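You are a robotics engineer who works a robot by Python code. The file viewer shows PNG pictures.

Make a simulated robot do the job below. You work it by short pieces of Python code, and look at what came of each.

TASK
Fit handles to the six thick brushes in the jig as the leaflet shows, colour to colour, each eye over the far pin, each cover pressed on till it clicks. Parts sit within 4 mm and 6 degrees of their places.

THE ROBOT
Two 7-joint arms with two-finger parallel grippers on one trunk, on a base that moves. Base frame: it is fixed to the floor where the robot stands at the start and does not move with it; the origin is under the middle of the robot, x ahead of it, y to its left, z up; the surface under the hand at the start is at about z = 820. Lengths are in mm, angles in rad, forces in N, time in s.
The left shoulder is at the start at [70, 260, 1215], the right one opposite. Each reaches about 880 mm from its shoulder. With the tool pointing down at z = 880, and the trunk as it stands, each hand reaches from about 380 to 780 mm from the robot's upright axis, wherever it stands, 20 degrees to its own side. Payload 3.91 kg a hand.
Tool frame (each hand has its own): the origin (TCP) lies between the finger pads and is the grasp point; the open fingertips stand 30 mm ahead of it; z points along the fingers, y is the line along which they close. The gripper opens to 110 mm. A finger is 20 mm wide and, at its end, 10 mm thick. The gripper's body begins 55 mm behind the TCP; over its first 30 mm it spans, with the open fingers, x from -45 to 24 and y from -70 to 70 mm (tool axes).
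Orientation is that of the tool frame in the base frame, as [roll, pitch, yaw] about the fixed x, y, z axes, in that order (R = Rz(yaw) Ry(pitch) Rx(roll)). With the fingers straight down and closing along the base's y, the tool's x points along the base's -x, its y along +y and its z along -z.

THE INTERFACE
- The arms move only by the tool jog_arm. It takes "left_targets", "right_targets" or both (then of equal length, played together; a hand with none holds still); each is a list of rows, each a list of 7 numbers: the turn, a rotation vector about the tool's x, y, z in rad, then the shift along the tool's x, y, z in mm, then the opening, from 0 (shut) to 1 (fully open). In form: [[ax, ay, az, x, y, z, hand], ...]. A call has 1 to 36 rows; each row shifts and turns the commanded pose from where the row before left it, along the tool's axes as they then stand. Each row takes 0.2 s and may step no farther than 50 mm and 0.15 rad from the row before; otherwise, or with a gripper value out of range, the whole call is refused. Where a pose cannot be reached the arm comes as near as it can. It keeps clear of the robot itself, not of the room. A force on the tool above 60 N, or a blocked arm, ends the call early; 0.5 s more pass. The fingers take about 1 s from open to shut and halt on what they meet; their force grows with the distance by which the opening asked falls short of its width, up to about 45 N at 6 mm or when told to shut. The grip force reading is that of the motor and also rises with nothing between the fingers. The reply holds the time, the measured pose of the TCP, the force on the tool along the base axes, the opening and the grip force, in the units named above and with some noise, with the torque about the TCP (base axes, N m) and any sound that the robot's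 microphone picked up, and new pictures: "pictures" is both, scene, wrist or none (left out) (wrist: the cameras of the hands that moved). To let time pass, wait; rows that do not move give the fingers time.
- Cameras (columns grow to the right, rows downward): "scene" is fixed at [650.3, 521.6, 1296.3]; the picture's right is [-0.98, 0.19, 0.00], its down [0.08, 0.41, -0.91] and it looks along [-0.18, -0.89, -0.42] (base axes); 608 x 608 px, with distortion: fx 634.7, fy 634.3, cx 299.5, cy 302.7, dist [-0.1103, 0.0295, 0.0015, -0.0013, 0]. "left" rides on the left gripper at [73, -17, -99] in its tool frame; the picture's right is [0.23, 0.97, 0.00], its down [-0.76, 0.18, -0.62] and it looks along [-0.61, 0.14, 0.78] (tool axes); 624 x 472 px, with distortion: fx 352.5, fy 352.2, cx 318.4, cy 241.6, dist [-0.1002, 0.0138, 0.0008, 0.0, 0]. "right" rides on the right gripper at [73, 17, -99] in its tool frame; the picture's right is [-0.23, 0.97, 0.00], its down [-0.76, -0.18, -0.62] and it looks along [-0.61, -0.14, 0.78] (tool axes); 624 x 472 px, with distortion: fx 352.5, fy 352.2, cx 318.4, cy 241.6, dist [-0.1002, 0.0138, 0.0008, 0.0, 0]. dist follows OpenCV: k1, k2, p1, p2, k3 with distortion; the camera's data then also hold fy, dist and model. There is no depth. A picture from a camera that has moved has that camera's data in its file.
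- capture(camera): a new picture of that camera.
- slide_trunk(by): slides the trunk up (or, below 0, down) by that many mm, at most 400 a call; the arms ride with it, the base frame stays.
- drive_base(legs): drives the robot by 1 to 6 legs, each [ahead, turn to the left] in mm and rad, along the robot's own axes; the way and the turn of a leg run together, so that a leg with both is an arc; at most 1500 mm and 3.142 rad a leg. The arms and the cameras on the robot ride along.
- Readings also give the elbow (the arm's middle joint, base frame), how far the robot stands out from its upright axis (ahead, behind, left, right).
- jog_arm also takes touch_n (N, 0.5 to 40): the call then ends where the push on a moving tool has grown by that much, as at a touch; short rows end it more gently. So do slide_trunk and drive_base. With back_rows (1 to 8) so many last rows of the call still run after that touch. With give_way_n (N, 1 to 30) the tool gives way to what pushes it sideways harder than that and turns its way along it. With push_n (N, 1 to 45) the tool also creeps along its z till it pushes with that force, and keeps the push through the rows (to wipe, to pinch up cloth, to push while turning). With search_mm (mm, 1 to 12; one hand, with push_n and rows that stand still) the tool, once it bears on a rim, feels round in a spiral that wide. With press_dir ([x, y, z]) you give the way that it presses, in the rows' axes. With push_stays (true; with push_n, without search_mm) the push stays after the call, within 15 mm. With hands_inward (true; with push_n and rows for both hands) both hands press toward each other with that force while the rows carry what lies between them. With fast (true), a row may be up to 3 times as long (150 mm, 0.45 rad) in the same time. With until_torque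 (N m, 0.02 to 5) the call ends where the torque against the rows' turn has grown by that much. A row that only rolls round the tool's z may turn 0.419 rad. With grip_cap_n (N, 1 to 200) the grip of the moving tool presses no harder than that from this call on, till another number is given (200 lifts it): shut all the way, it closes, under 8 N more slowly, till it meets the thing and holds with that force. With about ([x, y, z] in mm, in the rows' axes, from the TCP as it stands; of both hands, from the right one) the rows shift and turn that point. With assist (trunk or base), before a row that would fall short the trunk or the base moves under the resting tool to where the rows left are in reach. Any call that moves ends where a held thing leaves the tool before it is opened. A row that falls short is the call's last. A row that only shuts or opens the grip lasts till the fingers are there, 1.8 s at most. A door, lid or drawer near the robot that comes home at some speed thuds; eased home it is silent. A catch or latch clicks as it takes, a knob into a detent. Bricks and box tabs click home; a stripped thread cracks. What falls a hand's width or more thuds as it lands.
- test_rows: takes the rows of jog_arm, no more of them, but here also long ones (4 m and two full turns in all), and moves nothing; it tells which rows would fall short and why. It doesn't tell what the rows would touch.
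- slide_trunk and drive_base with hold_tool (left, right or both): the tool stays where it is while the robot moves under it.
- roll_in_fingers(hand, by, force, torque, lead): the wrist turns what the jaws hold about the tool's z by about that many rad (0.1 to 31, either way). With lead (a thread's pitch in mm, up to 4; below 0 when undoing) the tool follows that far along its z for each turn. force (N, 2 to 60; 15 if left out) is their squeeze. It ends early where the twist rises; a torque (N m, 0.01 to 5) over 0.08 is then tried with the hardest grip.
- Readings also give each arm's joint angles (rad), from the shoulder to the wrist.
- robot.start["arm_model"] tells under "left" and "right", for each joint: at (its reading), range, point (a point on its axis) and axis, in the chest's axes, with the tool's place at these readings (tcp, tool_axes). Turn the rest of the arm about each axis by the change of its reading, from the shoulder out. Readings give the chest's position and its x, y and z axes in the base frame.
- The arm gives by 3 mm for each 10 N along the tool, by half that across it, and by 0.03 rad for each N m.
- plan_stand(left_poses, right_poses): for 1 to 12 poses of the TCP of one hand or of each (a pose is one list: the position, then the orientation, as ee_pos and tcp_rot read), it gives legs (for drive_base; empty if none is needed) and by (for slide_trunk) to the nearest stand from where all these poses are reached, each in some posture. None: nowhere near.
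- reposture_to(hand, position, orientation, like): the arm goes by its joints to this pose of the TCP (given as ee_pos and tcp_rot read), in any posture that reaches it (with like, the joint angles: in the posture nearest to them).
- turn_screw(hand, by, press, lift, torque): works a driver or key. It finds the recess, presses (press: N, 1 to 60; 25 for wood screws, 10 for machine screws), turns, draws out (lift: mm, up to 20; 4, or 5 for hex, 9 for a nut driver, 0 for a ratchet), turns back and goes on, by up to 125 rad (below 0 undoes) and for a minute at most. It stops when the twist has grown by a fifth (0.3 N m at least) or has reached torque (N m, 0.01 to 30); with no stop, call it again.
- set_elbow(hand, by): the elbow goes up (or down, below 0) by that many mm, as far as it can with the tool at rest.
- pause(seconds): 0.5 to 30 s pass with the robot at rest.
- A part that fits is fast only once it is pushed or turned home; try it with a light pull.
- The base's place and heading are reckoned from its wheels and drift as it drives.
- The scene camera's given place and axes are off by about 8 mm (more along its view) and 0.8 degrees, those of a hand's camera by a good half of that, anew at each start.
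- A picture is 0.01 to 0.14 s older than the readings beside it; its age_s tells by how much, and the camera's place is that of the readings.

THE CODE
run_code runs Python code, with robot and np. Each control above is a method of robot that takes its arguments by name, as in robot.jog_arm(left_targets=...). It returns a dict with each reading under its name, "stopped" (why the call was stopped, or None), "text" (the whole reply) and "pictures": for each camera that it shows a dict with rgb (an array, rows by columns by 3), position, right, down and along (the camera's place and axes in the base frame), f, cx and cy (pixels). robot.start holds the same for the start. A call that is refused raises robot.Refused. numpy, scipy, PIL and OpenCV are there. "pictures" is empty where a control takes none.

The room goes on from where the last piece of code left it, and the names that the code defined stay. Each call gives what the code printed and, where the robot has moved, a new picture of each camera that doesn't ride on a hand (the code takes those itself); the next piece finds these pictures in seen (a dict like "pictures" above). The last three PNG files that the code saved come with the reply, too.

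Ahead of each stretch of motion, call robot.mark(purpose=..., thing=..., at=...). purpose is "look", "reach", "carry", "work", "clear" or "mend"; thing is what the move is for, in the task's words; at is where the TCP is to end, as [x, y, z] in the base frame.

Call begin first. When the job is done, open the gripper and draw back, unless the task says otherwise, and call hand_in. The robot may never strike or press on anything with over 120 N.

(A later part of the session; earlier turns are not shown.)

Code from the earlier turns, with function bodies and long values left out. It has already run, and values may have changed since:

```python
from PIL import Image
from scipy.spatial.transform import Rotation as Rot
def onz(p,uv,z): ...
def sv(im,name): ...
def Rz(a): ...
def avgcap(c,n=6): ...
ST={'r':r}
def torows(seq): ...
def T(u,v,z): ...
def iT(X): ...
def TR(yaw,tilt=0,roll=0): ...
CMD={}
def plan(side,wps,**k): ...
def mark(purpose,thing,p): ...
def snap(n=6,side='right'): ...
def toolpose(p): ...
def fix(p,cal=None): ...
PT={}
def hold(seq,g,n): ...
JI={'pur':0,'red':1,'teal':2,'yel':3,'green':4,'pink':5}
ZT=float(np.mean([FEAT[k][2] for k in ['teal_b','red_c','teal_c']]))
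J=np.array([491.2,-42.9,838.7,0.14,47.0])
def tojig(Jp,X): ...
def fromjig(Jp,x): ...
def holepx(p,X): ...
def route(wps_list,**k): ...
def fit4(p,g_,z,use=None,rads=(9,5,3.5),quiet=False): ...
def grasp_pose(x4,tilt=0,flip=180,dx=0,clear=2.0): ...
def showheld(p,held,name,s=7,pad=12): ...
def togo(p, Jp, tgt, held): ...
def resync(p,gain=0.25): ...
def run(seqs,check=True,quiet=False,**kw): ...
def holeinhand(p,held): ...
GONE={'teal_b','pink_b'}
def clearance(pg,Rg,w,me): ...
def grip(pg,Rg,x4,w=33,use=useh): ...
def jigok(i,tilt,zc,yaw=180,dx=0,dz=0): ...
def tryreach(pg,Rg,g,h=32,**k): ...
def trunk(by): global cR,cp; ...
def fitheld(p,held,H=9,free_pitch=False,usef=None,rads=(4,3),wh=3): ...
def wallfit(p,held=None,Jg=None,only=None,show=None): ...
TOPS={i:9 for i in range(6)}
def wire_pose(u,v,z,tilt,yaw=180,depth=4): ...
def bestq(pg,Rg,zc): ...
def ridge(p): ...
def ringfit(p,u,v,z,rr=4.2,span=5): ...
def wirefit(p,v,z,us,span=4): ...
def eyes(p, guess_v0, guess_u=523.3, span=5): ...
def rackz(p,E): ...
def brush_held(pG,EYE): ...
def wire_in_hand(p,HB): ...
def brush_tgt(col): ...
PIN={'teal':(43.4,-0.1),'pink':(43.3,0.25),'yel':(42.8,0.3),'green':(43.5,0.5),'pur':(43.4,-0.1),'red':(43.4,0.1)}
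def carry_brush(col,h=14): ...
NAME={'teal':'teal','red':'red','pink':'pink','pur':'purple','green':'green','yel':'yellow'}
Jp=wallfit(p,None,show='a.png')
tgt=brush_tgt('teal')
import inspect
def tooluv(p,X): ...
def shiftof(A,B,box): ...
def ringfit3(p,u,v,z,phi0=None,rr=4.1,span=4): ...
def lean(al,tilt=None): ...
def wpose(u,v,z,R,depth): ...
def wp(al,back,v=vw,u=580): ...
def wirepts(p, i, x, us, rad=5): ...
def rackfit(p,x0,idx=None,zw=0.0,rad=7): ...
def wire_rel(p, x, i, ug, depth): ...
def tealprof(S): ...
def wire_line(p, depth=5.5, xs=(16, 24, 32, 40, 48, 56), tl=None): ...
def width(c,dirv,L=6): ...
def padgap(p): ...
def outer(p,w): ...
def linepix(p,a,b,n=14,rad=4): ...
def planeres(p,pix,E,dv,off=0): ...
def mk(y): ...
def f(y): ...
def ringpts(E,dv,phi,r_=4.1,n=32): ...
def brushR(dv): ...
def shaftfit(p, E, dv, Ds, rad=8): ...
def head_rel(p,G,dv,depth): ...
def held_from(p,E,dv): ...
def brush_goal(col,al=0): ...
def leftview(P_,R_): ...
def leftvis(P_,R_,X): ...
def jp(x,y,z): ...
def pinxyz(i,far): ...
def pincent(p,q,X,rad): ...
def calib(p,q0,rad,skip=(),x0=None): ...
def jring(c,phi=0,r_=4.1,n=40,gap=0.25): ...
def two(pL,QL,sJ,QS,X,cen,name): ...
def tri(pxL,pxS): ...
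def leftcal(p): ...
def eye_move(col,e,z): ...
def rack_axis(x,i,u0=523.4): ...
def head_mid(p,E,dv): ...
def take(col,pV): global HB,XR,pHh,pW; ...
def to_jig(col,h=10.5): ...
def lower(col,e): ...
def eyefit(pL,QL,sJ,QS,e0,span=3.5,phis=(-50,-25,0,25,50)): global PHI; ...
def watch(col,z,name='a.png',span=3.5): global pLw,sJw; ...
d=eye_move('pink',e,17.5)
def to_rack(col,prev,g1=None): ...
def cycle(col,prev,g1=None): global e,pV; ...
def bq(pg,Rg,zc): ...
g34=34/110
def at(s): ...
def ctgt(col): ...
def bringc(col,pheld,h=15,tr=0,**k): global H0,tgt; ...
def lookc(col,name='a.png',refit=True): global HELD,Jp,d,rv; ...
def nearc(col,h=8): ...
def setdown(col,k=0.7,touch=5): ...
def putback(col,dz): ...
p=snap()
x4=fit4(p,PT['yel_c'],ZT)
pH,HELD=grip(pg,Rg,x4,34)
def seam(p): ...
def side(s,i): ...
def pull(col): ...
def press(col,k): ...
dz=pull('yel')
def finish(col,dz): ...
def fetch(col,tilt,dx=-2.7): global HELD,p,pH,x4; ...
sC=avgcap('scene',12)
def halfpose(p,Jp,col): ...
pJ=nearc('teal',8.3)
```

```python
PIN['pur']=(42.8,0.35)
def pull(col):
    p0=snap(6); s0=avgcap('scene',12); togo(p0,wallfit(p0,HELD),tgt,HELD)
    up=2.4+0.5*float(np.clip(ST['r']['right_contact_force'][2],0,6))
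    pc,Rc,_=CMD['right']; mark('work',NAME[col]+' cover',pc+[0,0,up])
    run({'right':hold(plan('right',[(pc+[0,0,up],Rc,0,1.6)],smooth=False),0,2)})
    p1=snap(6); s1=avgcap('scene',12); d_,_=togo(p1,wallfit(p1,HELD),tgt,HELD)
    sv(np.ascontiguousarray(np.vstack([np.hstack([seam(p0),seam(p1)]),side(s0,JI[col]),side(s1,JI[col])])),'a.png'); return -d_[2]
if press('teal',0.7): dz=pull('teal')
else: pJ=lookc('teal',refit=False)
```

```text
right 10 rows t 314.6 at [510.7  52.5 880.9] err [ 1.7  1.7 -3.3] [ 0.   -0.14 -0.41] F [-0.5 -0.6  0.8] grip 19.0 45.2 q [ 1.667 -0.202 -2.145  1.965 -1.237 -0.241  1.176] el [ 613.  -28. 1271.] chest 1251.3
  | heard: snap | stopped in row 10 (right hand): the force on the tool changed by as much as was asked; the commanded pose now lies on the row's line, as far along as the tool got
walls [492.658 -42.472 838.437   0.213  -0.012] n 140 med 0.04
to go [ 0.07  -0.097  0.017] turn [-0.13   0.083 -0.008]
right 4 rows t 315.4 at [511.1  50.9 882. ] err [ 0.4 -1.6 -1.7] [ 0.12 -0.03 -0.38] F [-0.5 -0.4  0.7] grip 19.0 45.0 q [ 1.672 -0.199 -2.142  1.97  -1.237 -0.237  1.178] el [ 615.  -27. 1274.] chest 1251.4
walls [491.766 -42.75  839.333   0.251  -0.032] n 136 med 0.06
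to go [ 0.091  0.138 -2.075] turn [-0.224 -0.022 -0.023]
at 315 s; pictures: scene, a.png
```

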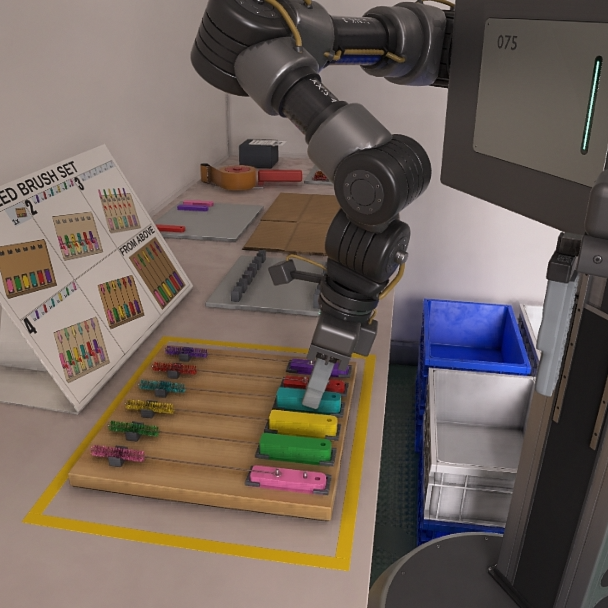

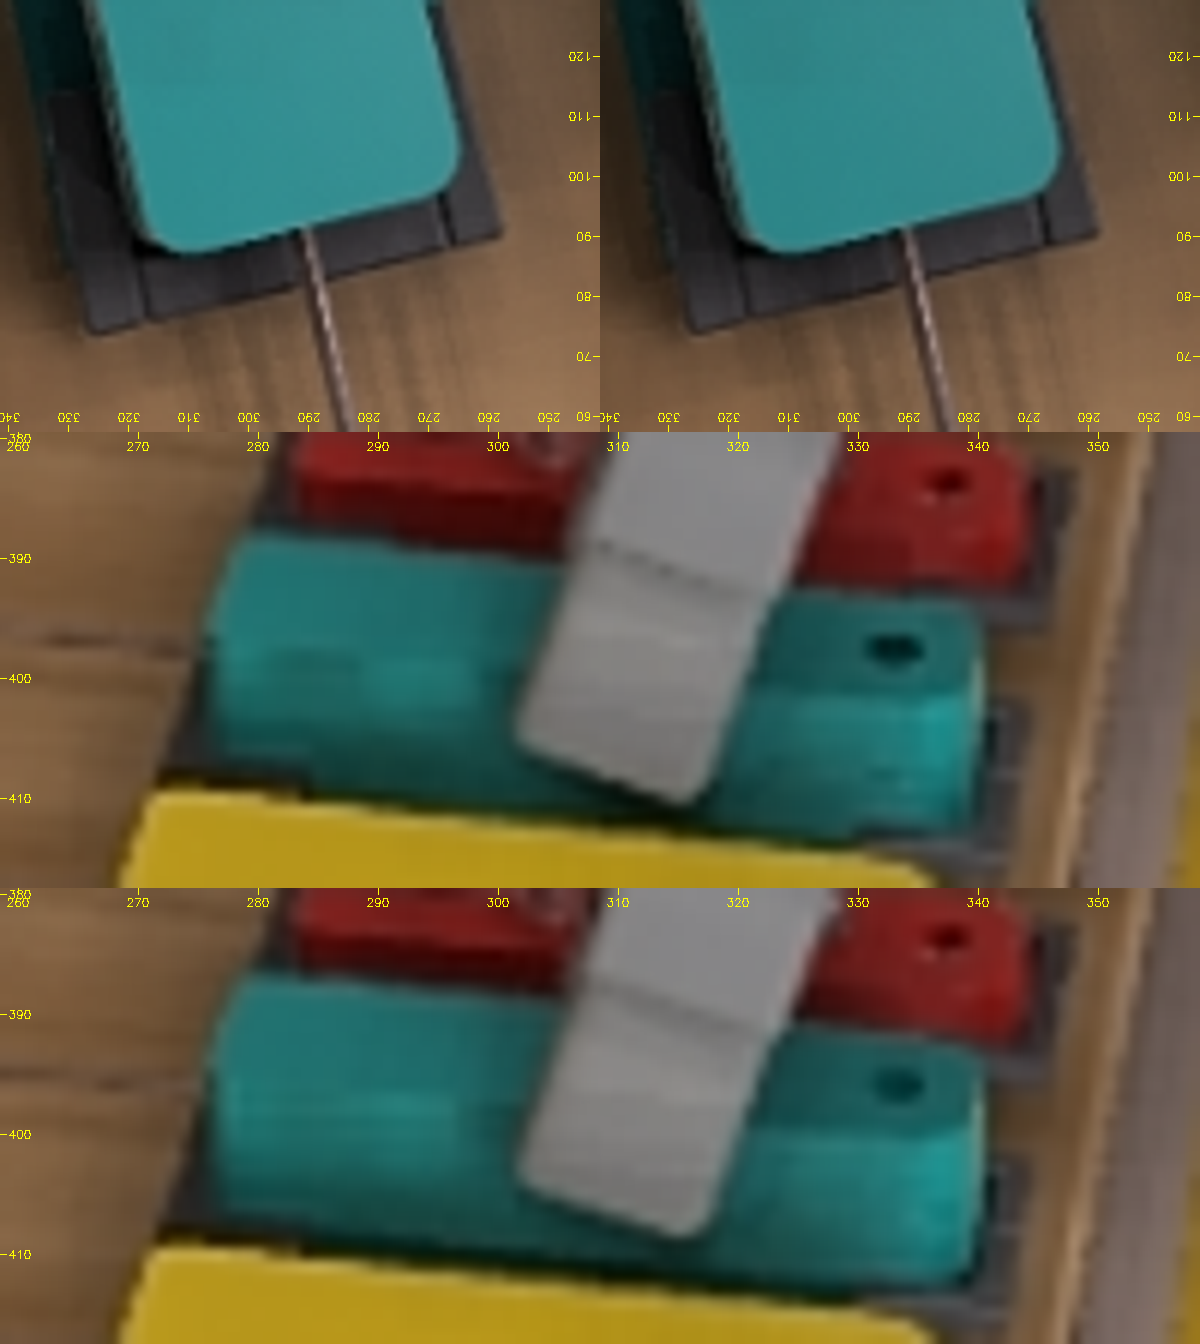

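```python
exec(inspect.getsource(fetch).replace("dx,1.3)","dx,2.2)"))
finish('teal',dz)
if fetch('red',-14):
    pJ=bringc('red',pH,16)
```

```text
right 3 rows t 316.6 at [510.9  51.7 881.4] err [ 0.2 -0.8  0.6] [ 0.   -0.14 -0.41] F [ 0.1 -0.9  0.6] grip 19.0 45.5 q [ 1.667 -0.201 -2.145  1.967 -1.237 -0.241  1.176] el [ 614.  -27. 1271.] chest 1251.4
  | stopped in row 3 (right hand): the force on the tool changed by as much as was asked; the commanded pose now lies on the row's line, as far along as the tool got
{}
23 every row is in reach
  grasp: every row is in reach
right 25 rows t 322.4 at [ 945.  -622.2  890.2] err [-4.  -4.2 -3. ] [ 0.25 -0.1  -0.49] F [-0.5 -0.2 -0.3] grip 34.1 0.1 q [ 1.541  1.382 -2.126  0.846 -0.852  0.319 -1.3  ] el [ 656. -564. 1231.] chest 1249.3
fit4 [ 960.018 -619.166   -0.719  836.922] n 85 med 0.14
right 7 rows t 324.4 at [ 948.8 -620.5  861.7] err [-1.3 -1.5  0. ] [ 0.42 -0.04 -0.09] F [-0.2  0.3  0.5] grip 19.0 44.7 q [ 1.403  1.333 -2.124  0.794 -0.731  0.384 -1.236] el [ 667. -553. 1215.] chest 1249.3
fit4 [ 958.712 -619.641   -0.877  835.831] n 47 med 0.25
in hand [ 3.839 -0.342 26.081] x-axis [ 0.97  -0.     0.241] z [ 0.241 -0.006 -0.97 ]
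hole [-30.717   0.031   0.   ]
25 every row is in reach
right 28 rows t 330.1 at [516.    6.  897.6] err [3.9 2.3 0.5] [ 0.02 -0.3  -0.38] F [0.3 0.3 0. ] grip 19.0 45.5 q [ 1.731 -0.134 -2.171  2.157 -1.196 -0.272  1.278] el [ 631.  -45. 1297.] chest 1252.2
hole shift [-0.01   0.011  0.   ]
held [ 3.451 -0.587 26.963] yaw -0.2 dpitch 0.0 med 0.38 48
  change [-0.39 -0.24  0.88] -0.2
walls [491.29  -44.066 838.549   0.216  -0.039] n 109 med 0.06
to go [ -4.256  -2.575 -17.292] turn [0.014 0.134 0.462]
at 330 s; pictures: scene, a.png, b.png
```

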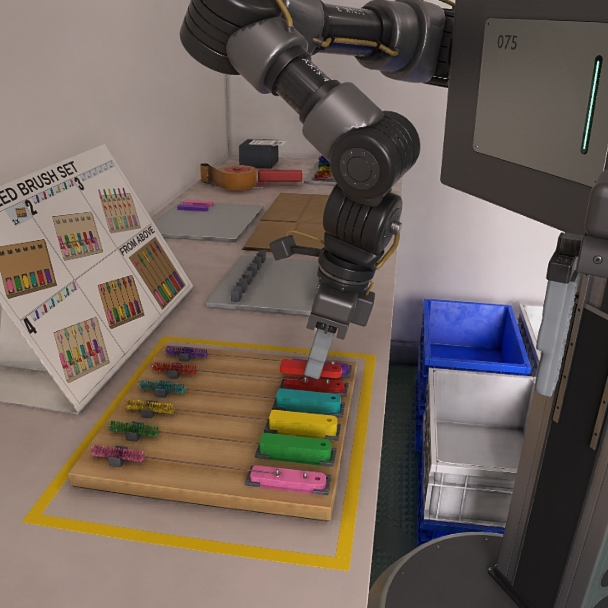

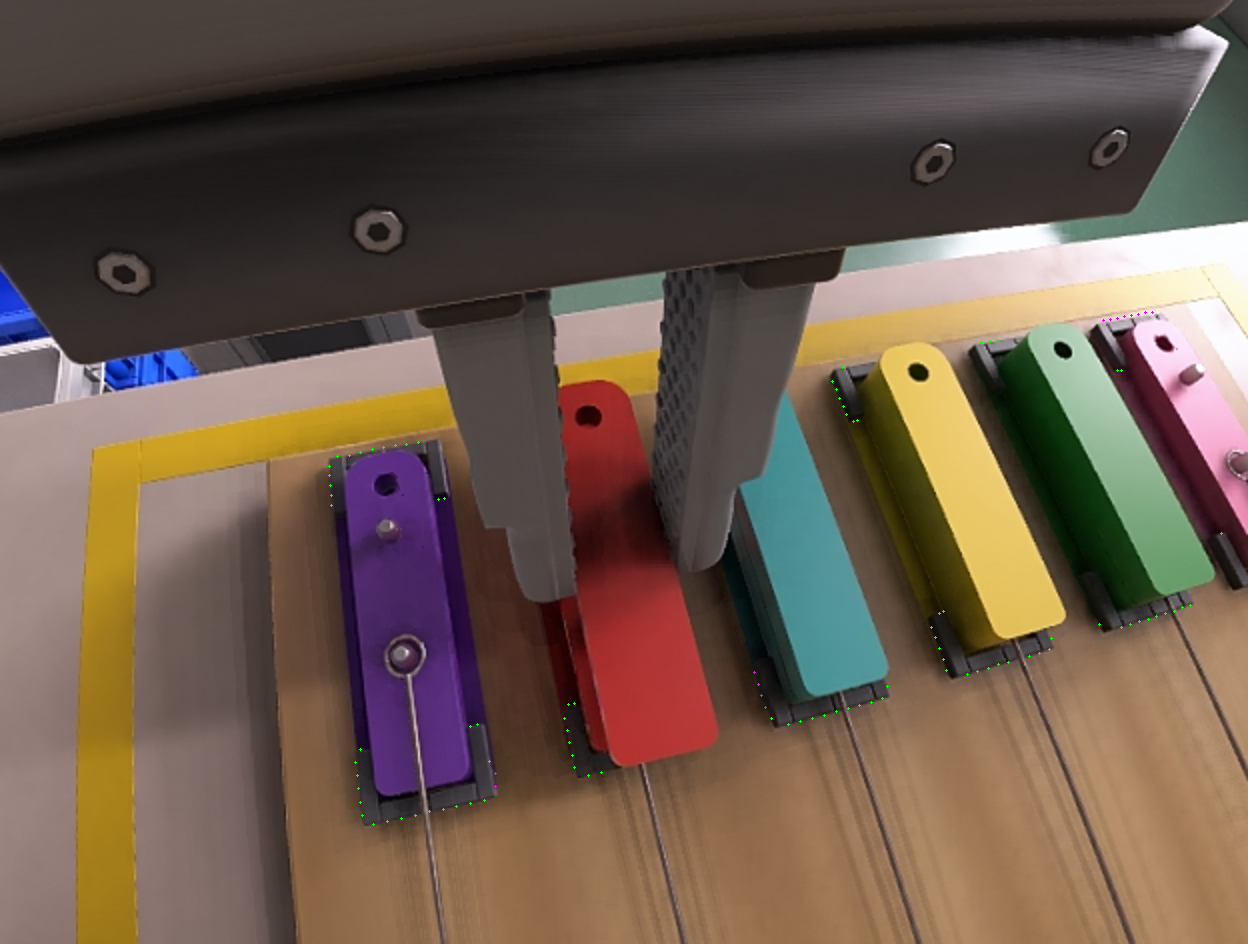

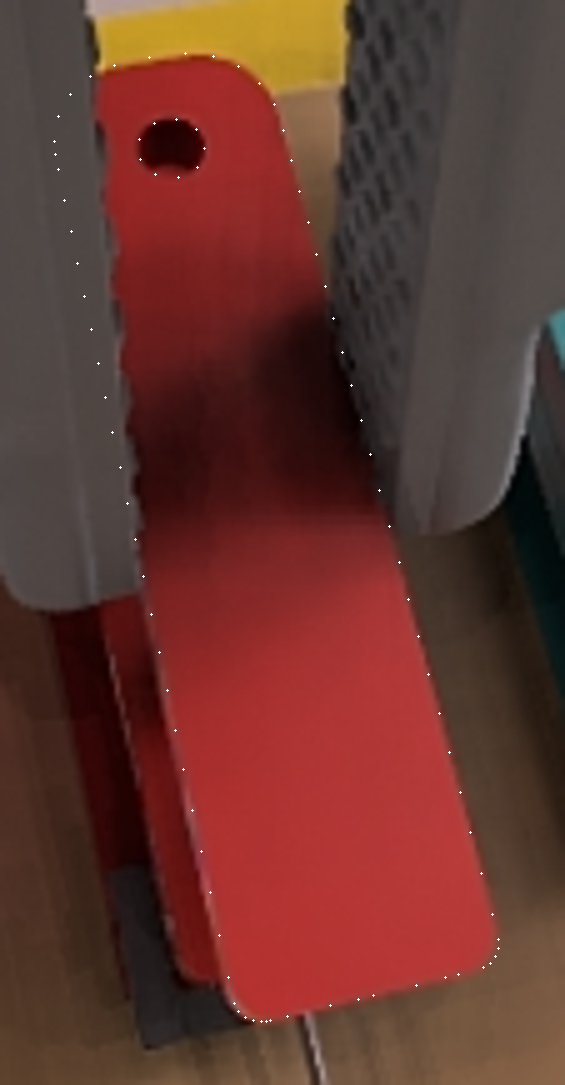

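```python
halfpose(pJ,Jp,'pur')
pJ=nearc('red',8.5)
off=np.hypot(*iT(d)[:2])
if off<1.1:
    if press('red',0.7 if off>0.35 else 0): dz=pull('red')
    else: pJ=lookc('red',refit=False)
```

```text
pur outline [30.42  0.83  9.73] yaw 0.28 hole [-0.56  0.55  9.  ] PIN centre 30.4 0.35
right 6 rows t 331.4 at [510.2   2.8 890.3] err [2.4 1.7 2. ] [-0.03 -0.24 -0.29] F [-0.5  0.5 -0.6] grip 19.0 45.0 q [ 1.71  -0.147 -2.183  2.157 -1.197 -0.295  1.286] el [ 631.  -41. 1287.] chest 1252.2
hole shift [-0.019  0.018 -0.   ]
walls [492.436 -42.942 839.001   0.327  -0.012] n 105 med 0.05
to go [ 0.903  0.045 -9.303] turn [-0.051  0.223 -0.008]
right 11 rows t 333.8 at [511.2   5.  880.8] err [2.8 3.9 3.8] [ 0.02 -0.36 -0.33] F [ 0.3 -1.   4.5] grip 19.0 45.1 q [ 1.686 -0.148 -2.197  2.136 -1.196 -0.314  1.272] el [ 631.  -43. 1278.] chest 1252.3
  | heard: snap
walls [492.188 -42.407 837.66    0.178  -0.005] n 105 med 0.05
to go [ 0.341 -0.313  0.092] turn [-0.029  0.27   0.044]
right 5 rows t 334.9 at [511.2   4.2 885.4] err [2.8 3.  3.8] [ 0.02 -0.41 -0.27] F [ 0.5  0.7 -0.8] grip 19.0 44.8 q [ 1.696 -0.145 -2.19   2.145 -1.197 -0.305  1.276] el [ 633.  -43. 1282.] chest 1252.2
walls [491.964 -41.989 838.56    0.214   0.419] n 105 med 0.07
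to go [-0.934  0.316 -3.865] turn [-0.089  0.209  0.034]
at 335 s; pictures: scene, b.png, a.png
```

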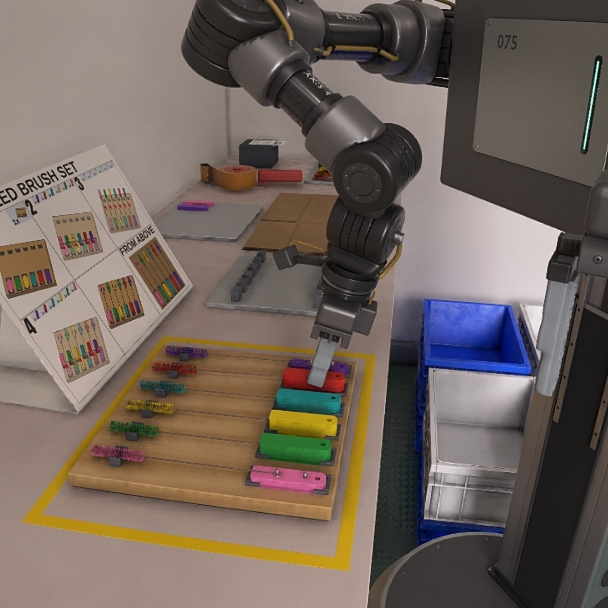

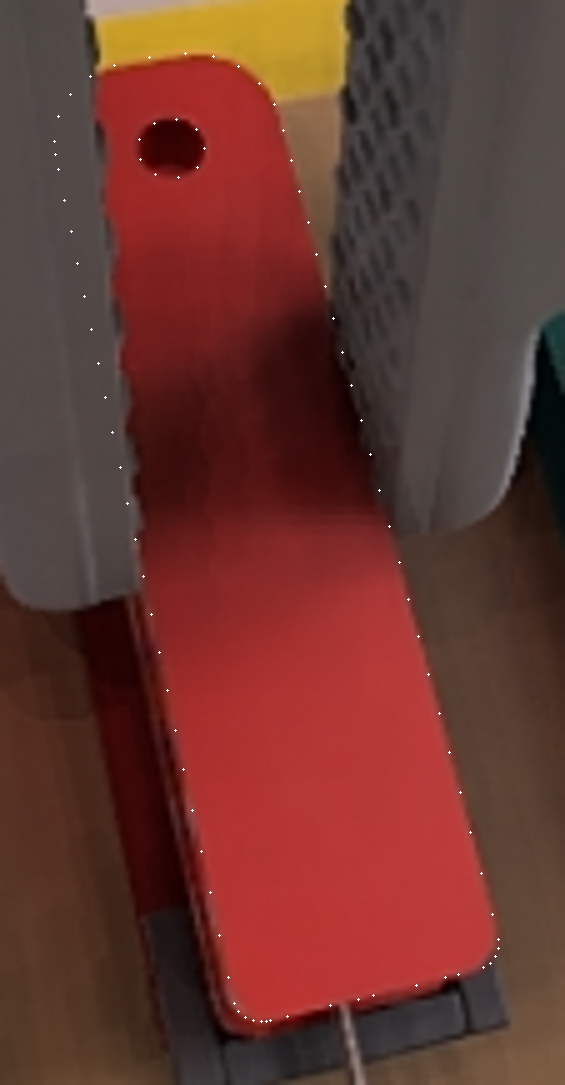

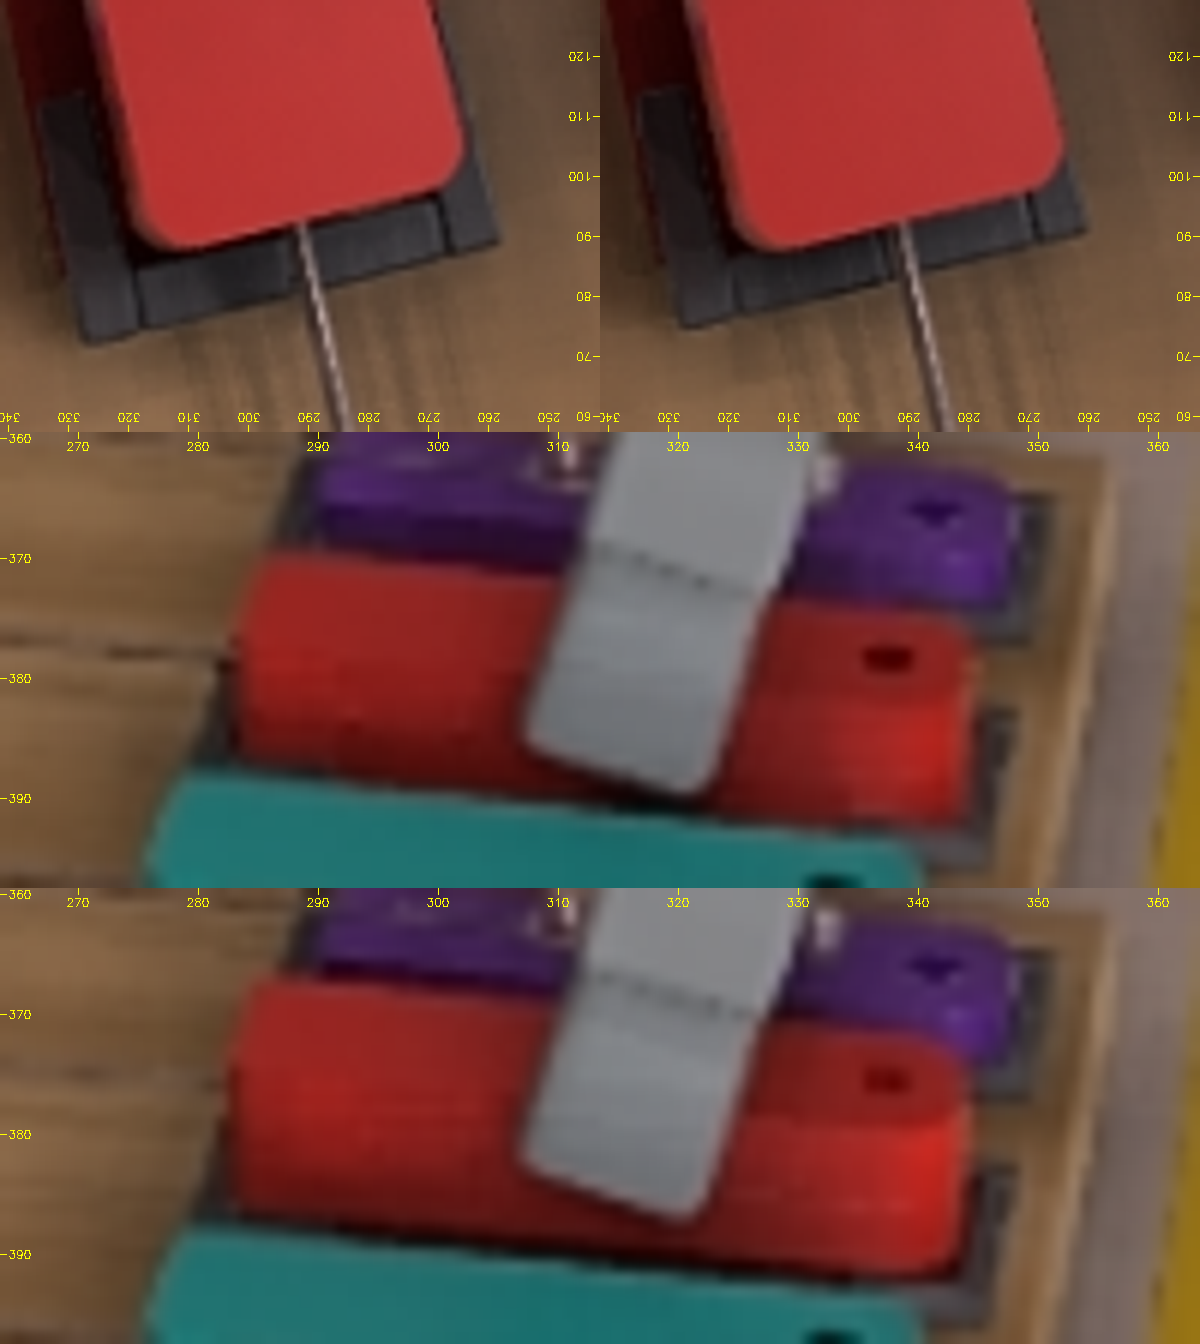

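```python
pc,Rc,_=CMD['right']; w=pc+T(-0.4,0.15,-4.8); mark('work','red cover',w)
run({'right':hold(plan('right',[(pc+T(-0.4,0.15,-1),Rc,0,1.6),(w,Rc,0,1.6)],smooth=False),0,1)},touch_n=4)
p1=snap(6); d_,_=togo(p1,wallfit(p1,HELD),tgt,HELD); sv(side(avgcap('scene',12),1),'a.png')
print('pur',[ (t_,dx,jigok(0,t_,zc,dx=dx,dz=9)) for zc in (1200,1250,1300) for t_,dx in ((-25,-12),(-28,-12))])
print('pink',[ (zc,t_,jigok(5,t_,zc,dx=-12,dz=9)) for zc in (1200,1300,1400) for t_ in (-20,-26,-32)])
```

```text
right 5 rows t 336.1 at [511.2   4.8 880.6] err [3.1 3.5 3.8] [ 0.08 -0.3  -0.26] F [ 0.6 -0.4  3.2] grip 19.0 44.9 q [ 1.686 -0.147 -2.197  2.138 -1.196 -0.314  1.271] el [ 633.  -42. 1276.] chest 1252.2
walls [492.412 -43.306 838.659   0.233  -0.008] n 110 med 0.05
to go [ 0.092 -0.072 -0.048] turn [-0.031  0.208  0.003]
pur [(-25, -12, [24, 20]), (-28, -12, [-1, 20]), (-25, -12, [21, 23]), (-28, -12, [-4, -2]), (-25, -12, [13, 20]), (-28, -12, [-2, -4])]
pink [(1200, -20, [-8, -7]), (1200, -26, [-25, -23]), (1200, -32, [-43, -41]), (1300, -20, [-8, -9]), (1300, -26, [-23, -25]), (1300, -32, [-40, -43]), (1400, -20, [21, -3]), (1400, -26, [23, -16]), (1400, -32, [-999, -438])]
at 336 s; pictures: scene, a.png
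```

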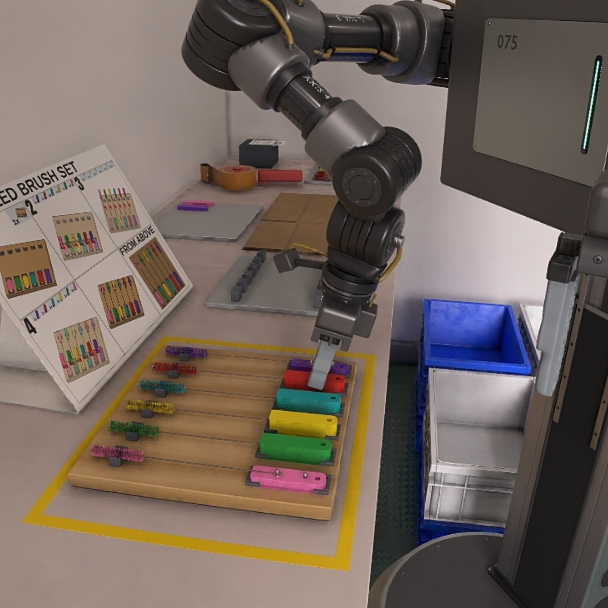

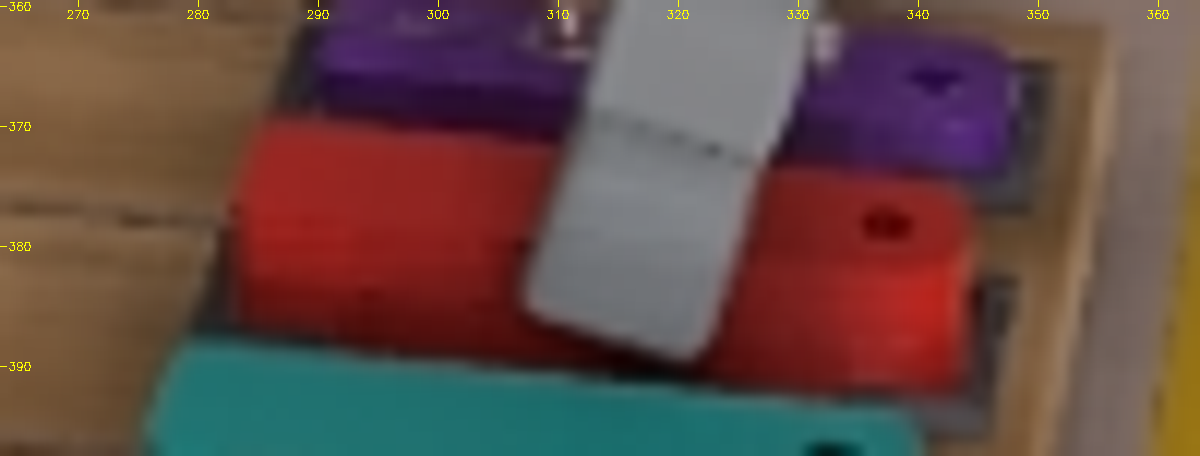

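```python
TOPS[1]=18; GONE.add('red_c'); resync(p1,0.0)
pc,Rc,gc=CMD['right']; zc0=ST['r']['chest position'][2]; a_=iT(pc)
PINKNEW=(850,-700,-0.7)
def lowseq(zc,tk,dk,tp,dp):
    o=np.array([0,0,zc0-zc]); pk,Rk=grasp_pose((*PT['pink_c'],ZT),tk,180,dk,2); pn,_=grasp_pose((*PINKNEW,ZT),tk,180,dk,2); pp_,Rp=grasp_pose((*PT['pur_c'],ZT),tp,180,dp,2)
    def at(s): return Rc@Rot.from_rotvec(s*Rot.from_matrix(Rc.T@Rk).as_rotvec()).as_matrix()
    hk=pk+o+T(-8,6,24); b_=iT(hk)
    trav=[(pc+[0,0,32],Rc,g34,16),(T(a_[0]+55,a_[1]-50,925),Rc,g34),(T(735,-300,970),at(0.3),g34),(T(b_[0]-50,b_[1]+70,b_[2]),Rk,g34),(hk,Rk,g34,25)]
    rest=[(pk+o+T(3,-3,-2),Rk,0),(pk+o+T(-20,4,18),Rk,0),(pn+o+[0,0,18],Rk,0),(pn+o,Rk,0),(pn+o+[0,0,24],Rk,0),(pp_+o+T(-8,6,24),Rp,0),(pp_+o+T(3,-3,-2),Rp,0)]
    return trav,rest
for zc,tk,dk,tp,dp in [(1100,-32,-14,-24,-14),(1100,-35,-14,-24,-14),(1125,-35,-14,-24,-14),(1125,-33,-20,-23,-14),(1150,-36,-20,-23,-14),(1075,-33,-14,-24,-14)]:
    trav,rest=lowseq(zc,tk,dk,tp,dp); sq=[CMD['right']]+[w[:3] for w in trav+rest]
    print(zc,tk,dk,tp,dp,robot.test_rows(right_targets=torows(sq))['text'][:230])
```

```text
1100 -32 -14 -24 -14 right hand would fall short: row 8 (row 8: the arm can't take that pose from this posture; short by 130.0 mm and 0.0 rad; another posture of the arm reaches the last pose; with assist the robot looks for a place from which the row
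1100 -35 -14 -24 -14 every row is in reach
1125 -35 -14 -24 -14 every row is in reach
1125 -33 -20 -23 -14 every row is in reach
1150 -36 -20 -23 -14 right hand would fall short: row 12 (row 12: joint 1 at its end (1 is at the shoulder); short by 6.0 mm and 0.0 rad; another posture of the arm reaches the last pose; with assist the robot looks for a place from which the rows are
1075 -33 -14 -24 -14 every row is in reach
at 336 s; pictures: scene
```

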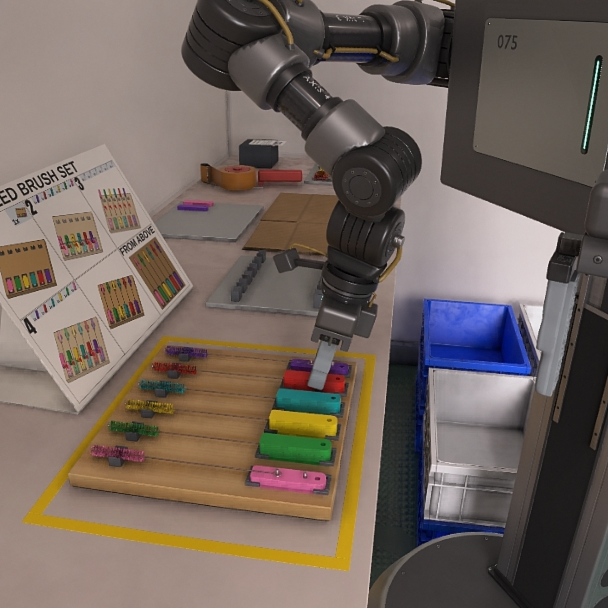

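```python
for zc,tk,dk,tp,dp in [(1125,-35,-14,-24,-14),(1125,-35,-14,-22,-14),(1125,-35,-14,-24,-9),(1125,-35,-14,-22,-10),(1125,-35,-14,-20,-14)]:
    trav,rest=lowseq(zc,tk,dk,tp,dp); c=iT(fromjig(J,[30.4,0.5,18])); pj,Rj_=grasp_pose((c[0],c[1],0.14,c[2]),tp,180,dp,2)
    more=[(T(850,-640,975),Rj_,0),(T(735,-300,930),Rj_,0),(pj+T(30,-50,46),Rj_,0),(pj+[0,0,16],Rj_,0),(pj+T(-4,3,-3),Rj_,0)]
    sq=[CMD['right']]+[w[:3] for w in trav+rest+more]
    try: print(zc,tk,dk,tp,dp,robot.test_rows(right_targets=torows(sq))['text'][:200])
    except Exception as ex: print(ex)
```

```text
1125 -35 -14 -24 -14 right hand would fall short: row 15, 16, 17 (row 15: joint 1, 2, 4 at its end (1 is at the shoulder); short by 227.0 mm and 0.0 rad; another posture of the arm reaches the last pose; with assist the r
1125 -35 -14 -22 -14 right hand would fall short: row 15, 16, 17 (row 15: joint 1, 2, 4 at its end (1 is at the shoulder); short by 216.0 mm and 0.0 rad; another posture of the arm reaches the last pose; with assist the r
1125 -35 -14 -24 -9 right hand would fall short: row 15, 16, 17 (row 15: joint 1, 2, 4 at its end (1 is at the shoulder); short by 222.0 mm and 0.0 rad; another posture of the arm reaches the last pose; with assist the r
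1125 -35 -14 -22 -10 right hand would fall short: row 15, 16, 17 (row 15: joint 1, 2, 4 at its end (1 is at the shoulder); short by 213.0 mm and 0.0 rad; another posture of the arm reaches the last pose; with assist the r
1125 -35 -14 -20 -14 right hand would fall short: row 12, 15, 16, 17 (row 12: joint 1 at its end (1 is at the shoulder); short by 6.0 mm and 0.0 rad; another posture of the arm reaches the last pose; with assist the robot
at 336 s; pictures: scene
```

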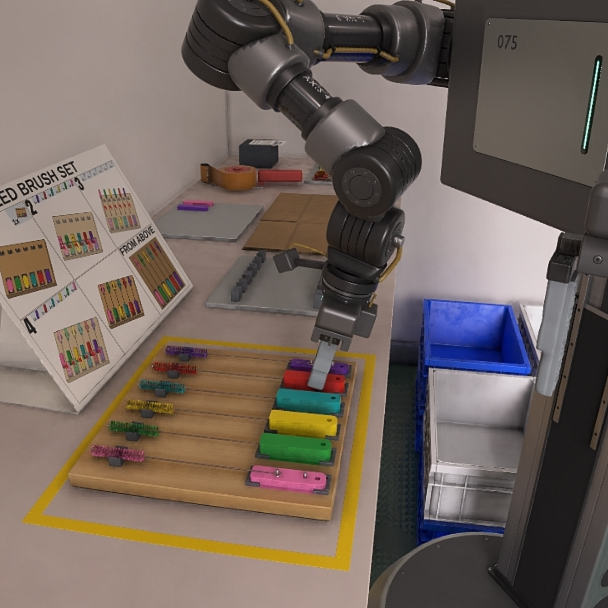

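```python
c=iT(fromjig(J,[30.4,0.5,18]))
def tst(wps):
    try: return robot.test_rows(right_targets=torows([CMD['right']]+[w[:3] for w in wps]))['text']
    except Exception as ex: return str(ex)
for tp,dp in ((-20,-10),(-22,-10),(-22,-14),(-24,-9),(-24,-14),(-26,-10)):
    pj,Rj_=grasp_pose((c[0],c[1],0.14,c[2]),tp,180,dp,2); print(tp,dp,tst([(pc+[0,0,35],Rc,0),(pj+[0,0,35],Rj_,0),(pj+[0,0,16],Rj_,0),(pj+T(-4,3,-3),Rj_,0)])[:150])
tp,dp=-22,-10; pj,Rj_=grasp_pose((c[0],c[1],0.14,c[2]),tp,180,dp,2); trav,rest=lowseq(1125,-35,-14,tp,dp)
for nm,more in dict(a=[(T(850,-660,960),TR(180,-10),0),(T(735,-300,920),TR(180,0),0),(pj+T(50,-40,40),TR(180,-10),0)],
                    b=[(T(860,-700,930),TR(180,-10),0),(T(780,-560,910),TR(180,0),0),(T(735,-300,910),TR(180,0),0),(pj+T(60,-20,36),TR(180,-8),0)],
                    c=[(T(860,-700,990),TR(180,-10),0),(T(800,-400,930),TR(180,-10),0),(T(720,-120,920),TR(180,-10),0),(pj+T(60,0,36),TR(180,-15),0)]).items():
    print(nm,tst(trav+rest+more+[(pj+[0,0,16],Rj_,0),(pj+T(-4,3,-3),Rj_,0)])[:200])
    print('  without the low pass',tst(trav[:3]+more+[(pj+[0,0,16],Rj_,0),(pj+T(-4,3,-3),Rj_,0)])[:200])
```

```text
-20 -10 every row is in reach
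-22 -10 every row is in reach
-22 -14 every row is in reach
-24 -9 every row is in reach
-24 -14 every row is in reach
-26 -10 every row is in reach
a every row is in reach
  without the low pass every row is in reach
b every row is in reach
  without the low pass every row is in reach
c every row is in reach
  without the low pass every row is in reach
at 336 s; pictures: scene
```

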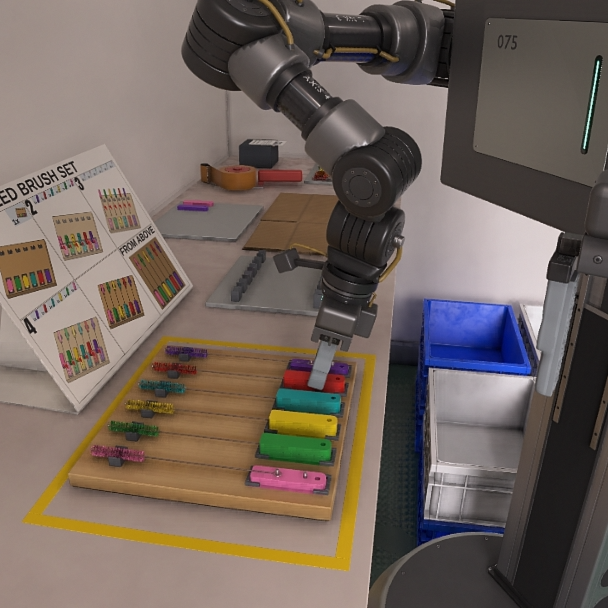

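```python
trav,rest=lowseq(1125,-35,-14,-24,-10)
sq=plan('right',trav); sq=[(p_,R_,g34) for p_,R_,_ in sq]; print(len(sq))
t=robot.test_rows(right_targets=torows(sq+[w[:3] for w in rest]))['text'] if len(sq)+len(rest)<=37 else robot.test_rows(right_targets=torows(sq))['text']; print(t[:200])
if 'every' in t:
    mark('clear','red cover',pc+[0,0,32]); run({'right':[(pc,Rc,0),(pc,Rc,g34)]},quiet=True)
    mark('reach','pink cover',sq[-1][0]-[0,0,zc0-1125]); run({'right':sq}); trunk(1125-zc0)
    p=snap(); x4=fit4(p,PT['pink_c'],ZT); xp4=fit4(p,PT['pur_c'],ZT); Image.fromarray(p['rgb']).resize((1248,944),Image.BICUBIC).save('b.png')
```

```text
28
every row is in reach
right 27 rows t 342.6 at [ 908.7 -828.4 1009.1] err [-7.4 -2.6 -2. ] [ 0.26 -0.3  -0.29] F [-0.6 -0.6 -0.8] grip 33.9 0.0 q [ 1.358  1.557 -1.812  0.3   -0.763  0.698 -1.806] el [ 611. -612. 1238.] chest 1252.1
trunk 1123.5 t 344.8 at [ 909.3 -829.1  883.1] F [ 0.3 -0.8  0. ] q [ 1.503  1.553 -1.957  0.288 -0.768  0.702 -1.81 ] None
fit4 [ 956.41  -835.337   -0.485  837.083] n 85 med 0.13
fit4 [ 957.145 -792.071   -0.741  836.471] n 68 med 0.09
at 345 s; pictures: scene, b.png
```

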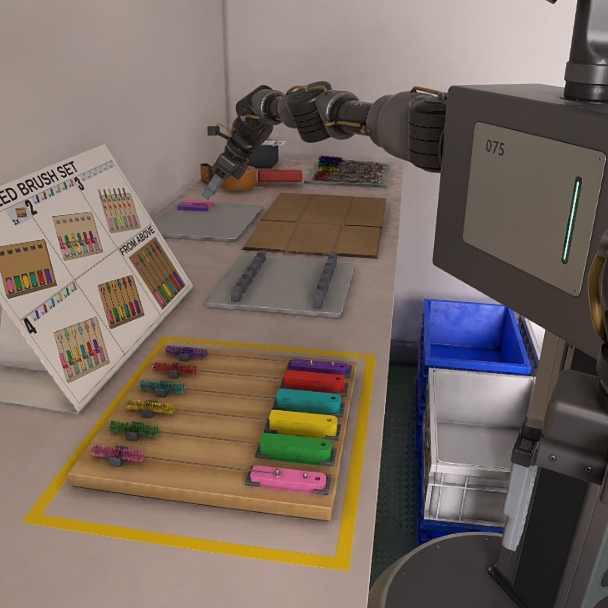

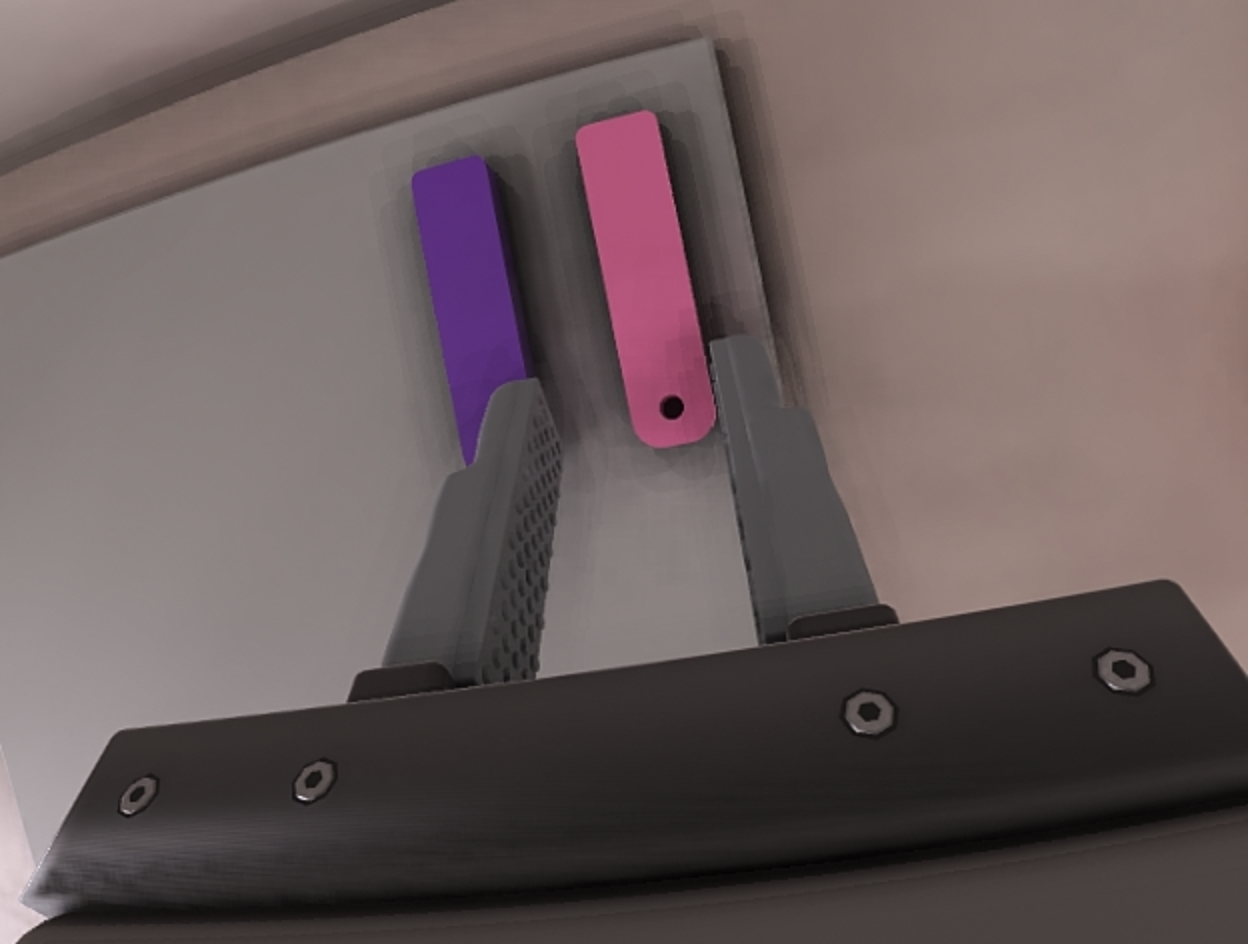

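```python
resync(p,0.0); pg,Rg=grasp_pose(x4,-35,180,-14,2.0); mark('reach','pink cover',pg)
usef=lambda m:(m[:,0]>2)|(m[:,1]>5)&(m[:,0]<-33)|(m[:,0]<-36)&(m[:,1]>-1)
pH,HELD=grip(pg,Rg,x4,34,use=usef)
```

```text
right 7 rows t 346.8 at [ 923.4 -833.5  859. ] err [-1.9  1.6 -1.4] [ 0.07 -0.12 -0.09] F [0.  0.  0.3] grip 19.3 44.9 q [ 1.075  1.55  -2.1    0.382 -0.04   0.833 -1.075] el [ 605. -614. 1094.] chest 1123.5
fit4 [ 957.793 -834.233   -0.712  837.362] n 51 med 0.29
in hand [13.328 -0.228 36.764] x-axis [0.818 0.003 0.575] z [ 0.575 -0.002 -0.818]
hole [-30.626  -0.244   0.   ]
at 347 s; pictures: scene, a.png
```

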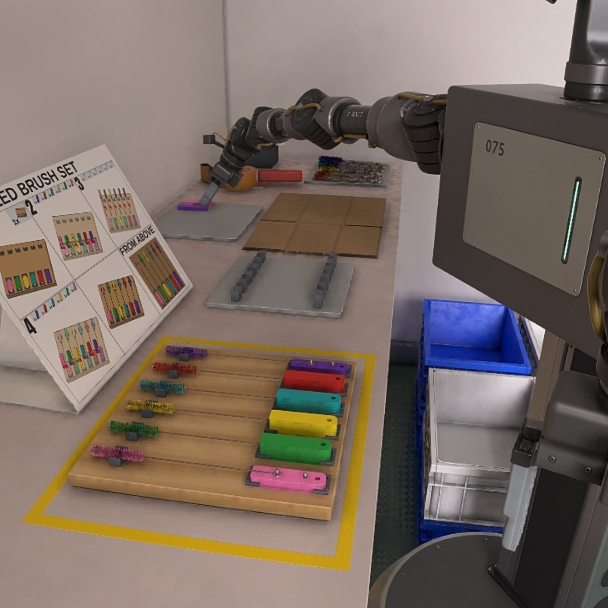

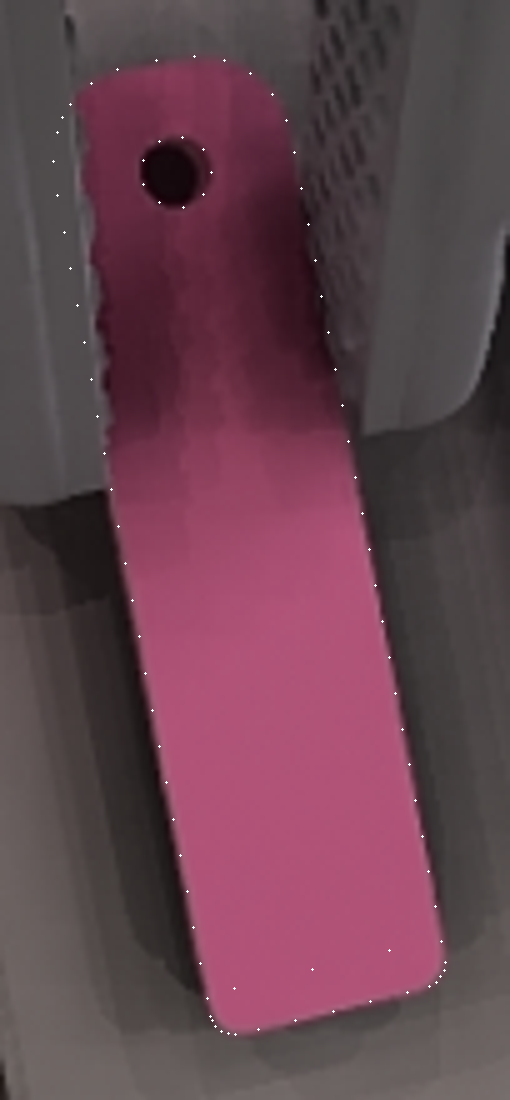

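```python
pc,Rc,_=CMD['right']; dn=T(850-957.8,-700+834.2,0); H0=holeinhand(pH,HELD)
sq=route([[(pc+T(-8,0,9),Rc,0,8),(pc+T(-30,6,19),Rc,0,22),(pc+dn+T(8,-14,19),Rc,0,36),(pc+dn+[0,0,6],Rc,0,9)]])
mark('carry','pink cover',pc+dn); run({'right':hold(sq,0,2)})
p=snap(); print('hole shift',holeinhand(p,HELD)-H0); h2=fitheld(p,HELD,H=0.01,free_pitch=True,usef=usef); t,Rt=toolpose(p); zz=iT(t+Rt@HELD[0])[2]; print('top z',zz); showheld(p,HELD,'a.png',5)
if np.linalg.norm(holeinhand(p,HELD)-H0)<1 and 839<zz<848:
    pc,Rc,_=CMD['right']; run({'right':plan('right',[(pc+[0,0,ZT-zz-2],Rc,0,2)],smooth=False)},touch_n=3)
```

```text
12 every row is in reach
right 14 rows t 349.7 at [ 817.7 -699.5  865.4] err [ 0.3  1.3 -1. ] [ 0.03  0.11 -0.41] F [-0.3 -0.3 -0.2] grip 19.3 45.3 q [ 1.731  2.108 -1.738  1.566 -0.927 -0.113 -1.548] el [ 431. -693. 1097.] chest 1126.1
hole shift [ 0.178  0.124 -0.   ]
held [13.957 -0.059 36.391] yaw -0.03 dpitch 1.33 med 0.23 51
top z 843.6515072461343
right 5 rows t 351.5 at [ 818.5 -700.4  859.6] err [1.1 0.4 2.2] [ 0.12 -0.01 -0.23] F [-0.5 -0.1  0.2] grip 19.3 44.3 q [ 1.737  2.105 -1.766  1.56  -0.904 -0.113 -1.552] el [ 433. -693. 1093.] chest 1126.1
  | stopped in row 5 (right hand): the force on the tool changed by as much as was asked; the commanded pose now lies on the row's line, as far along as the tool got
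at 351 s; pictures: scene, a.png
```

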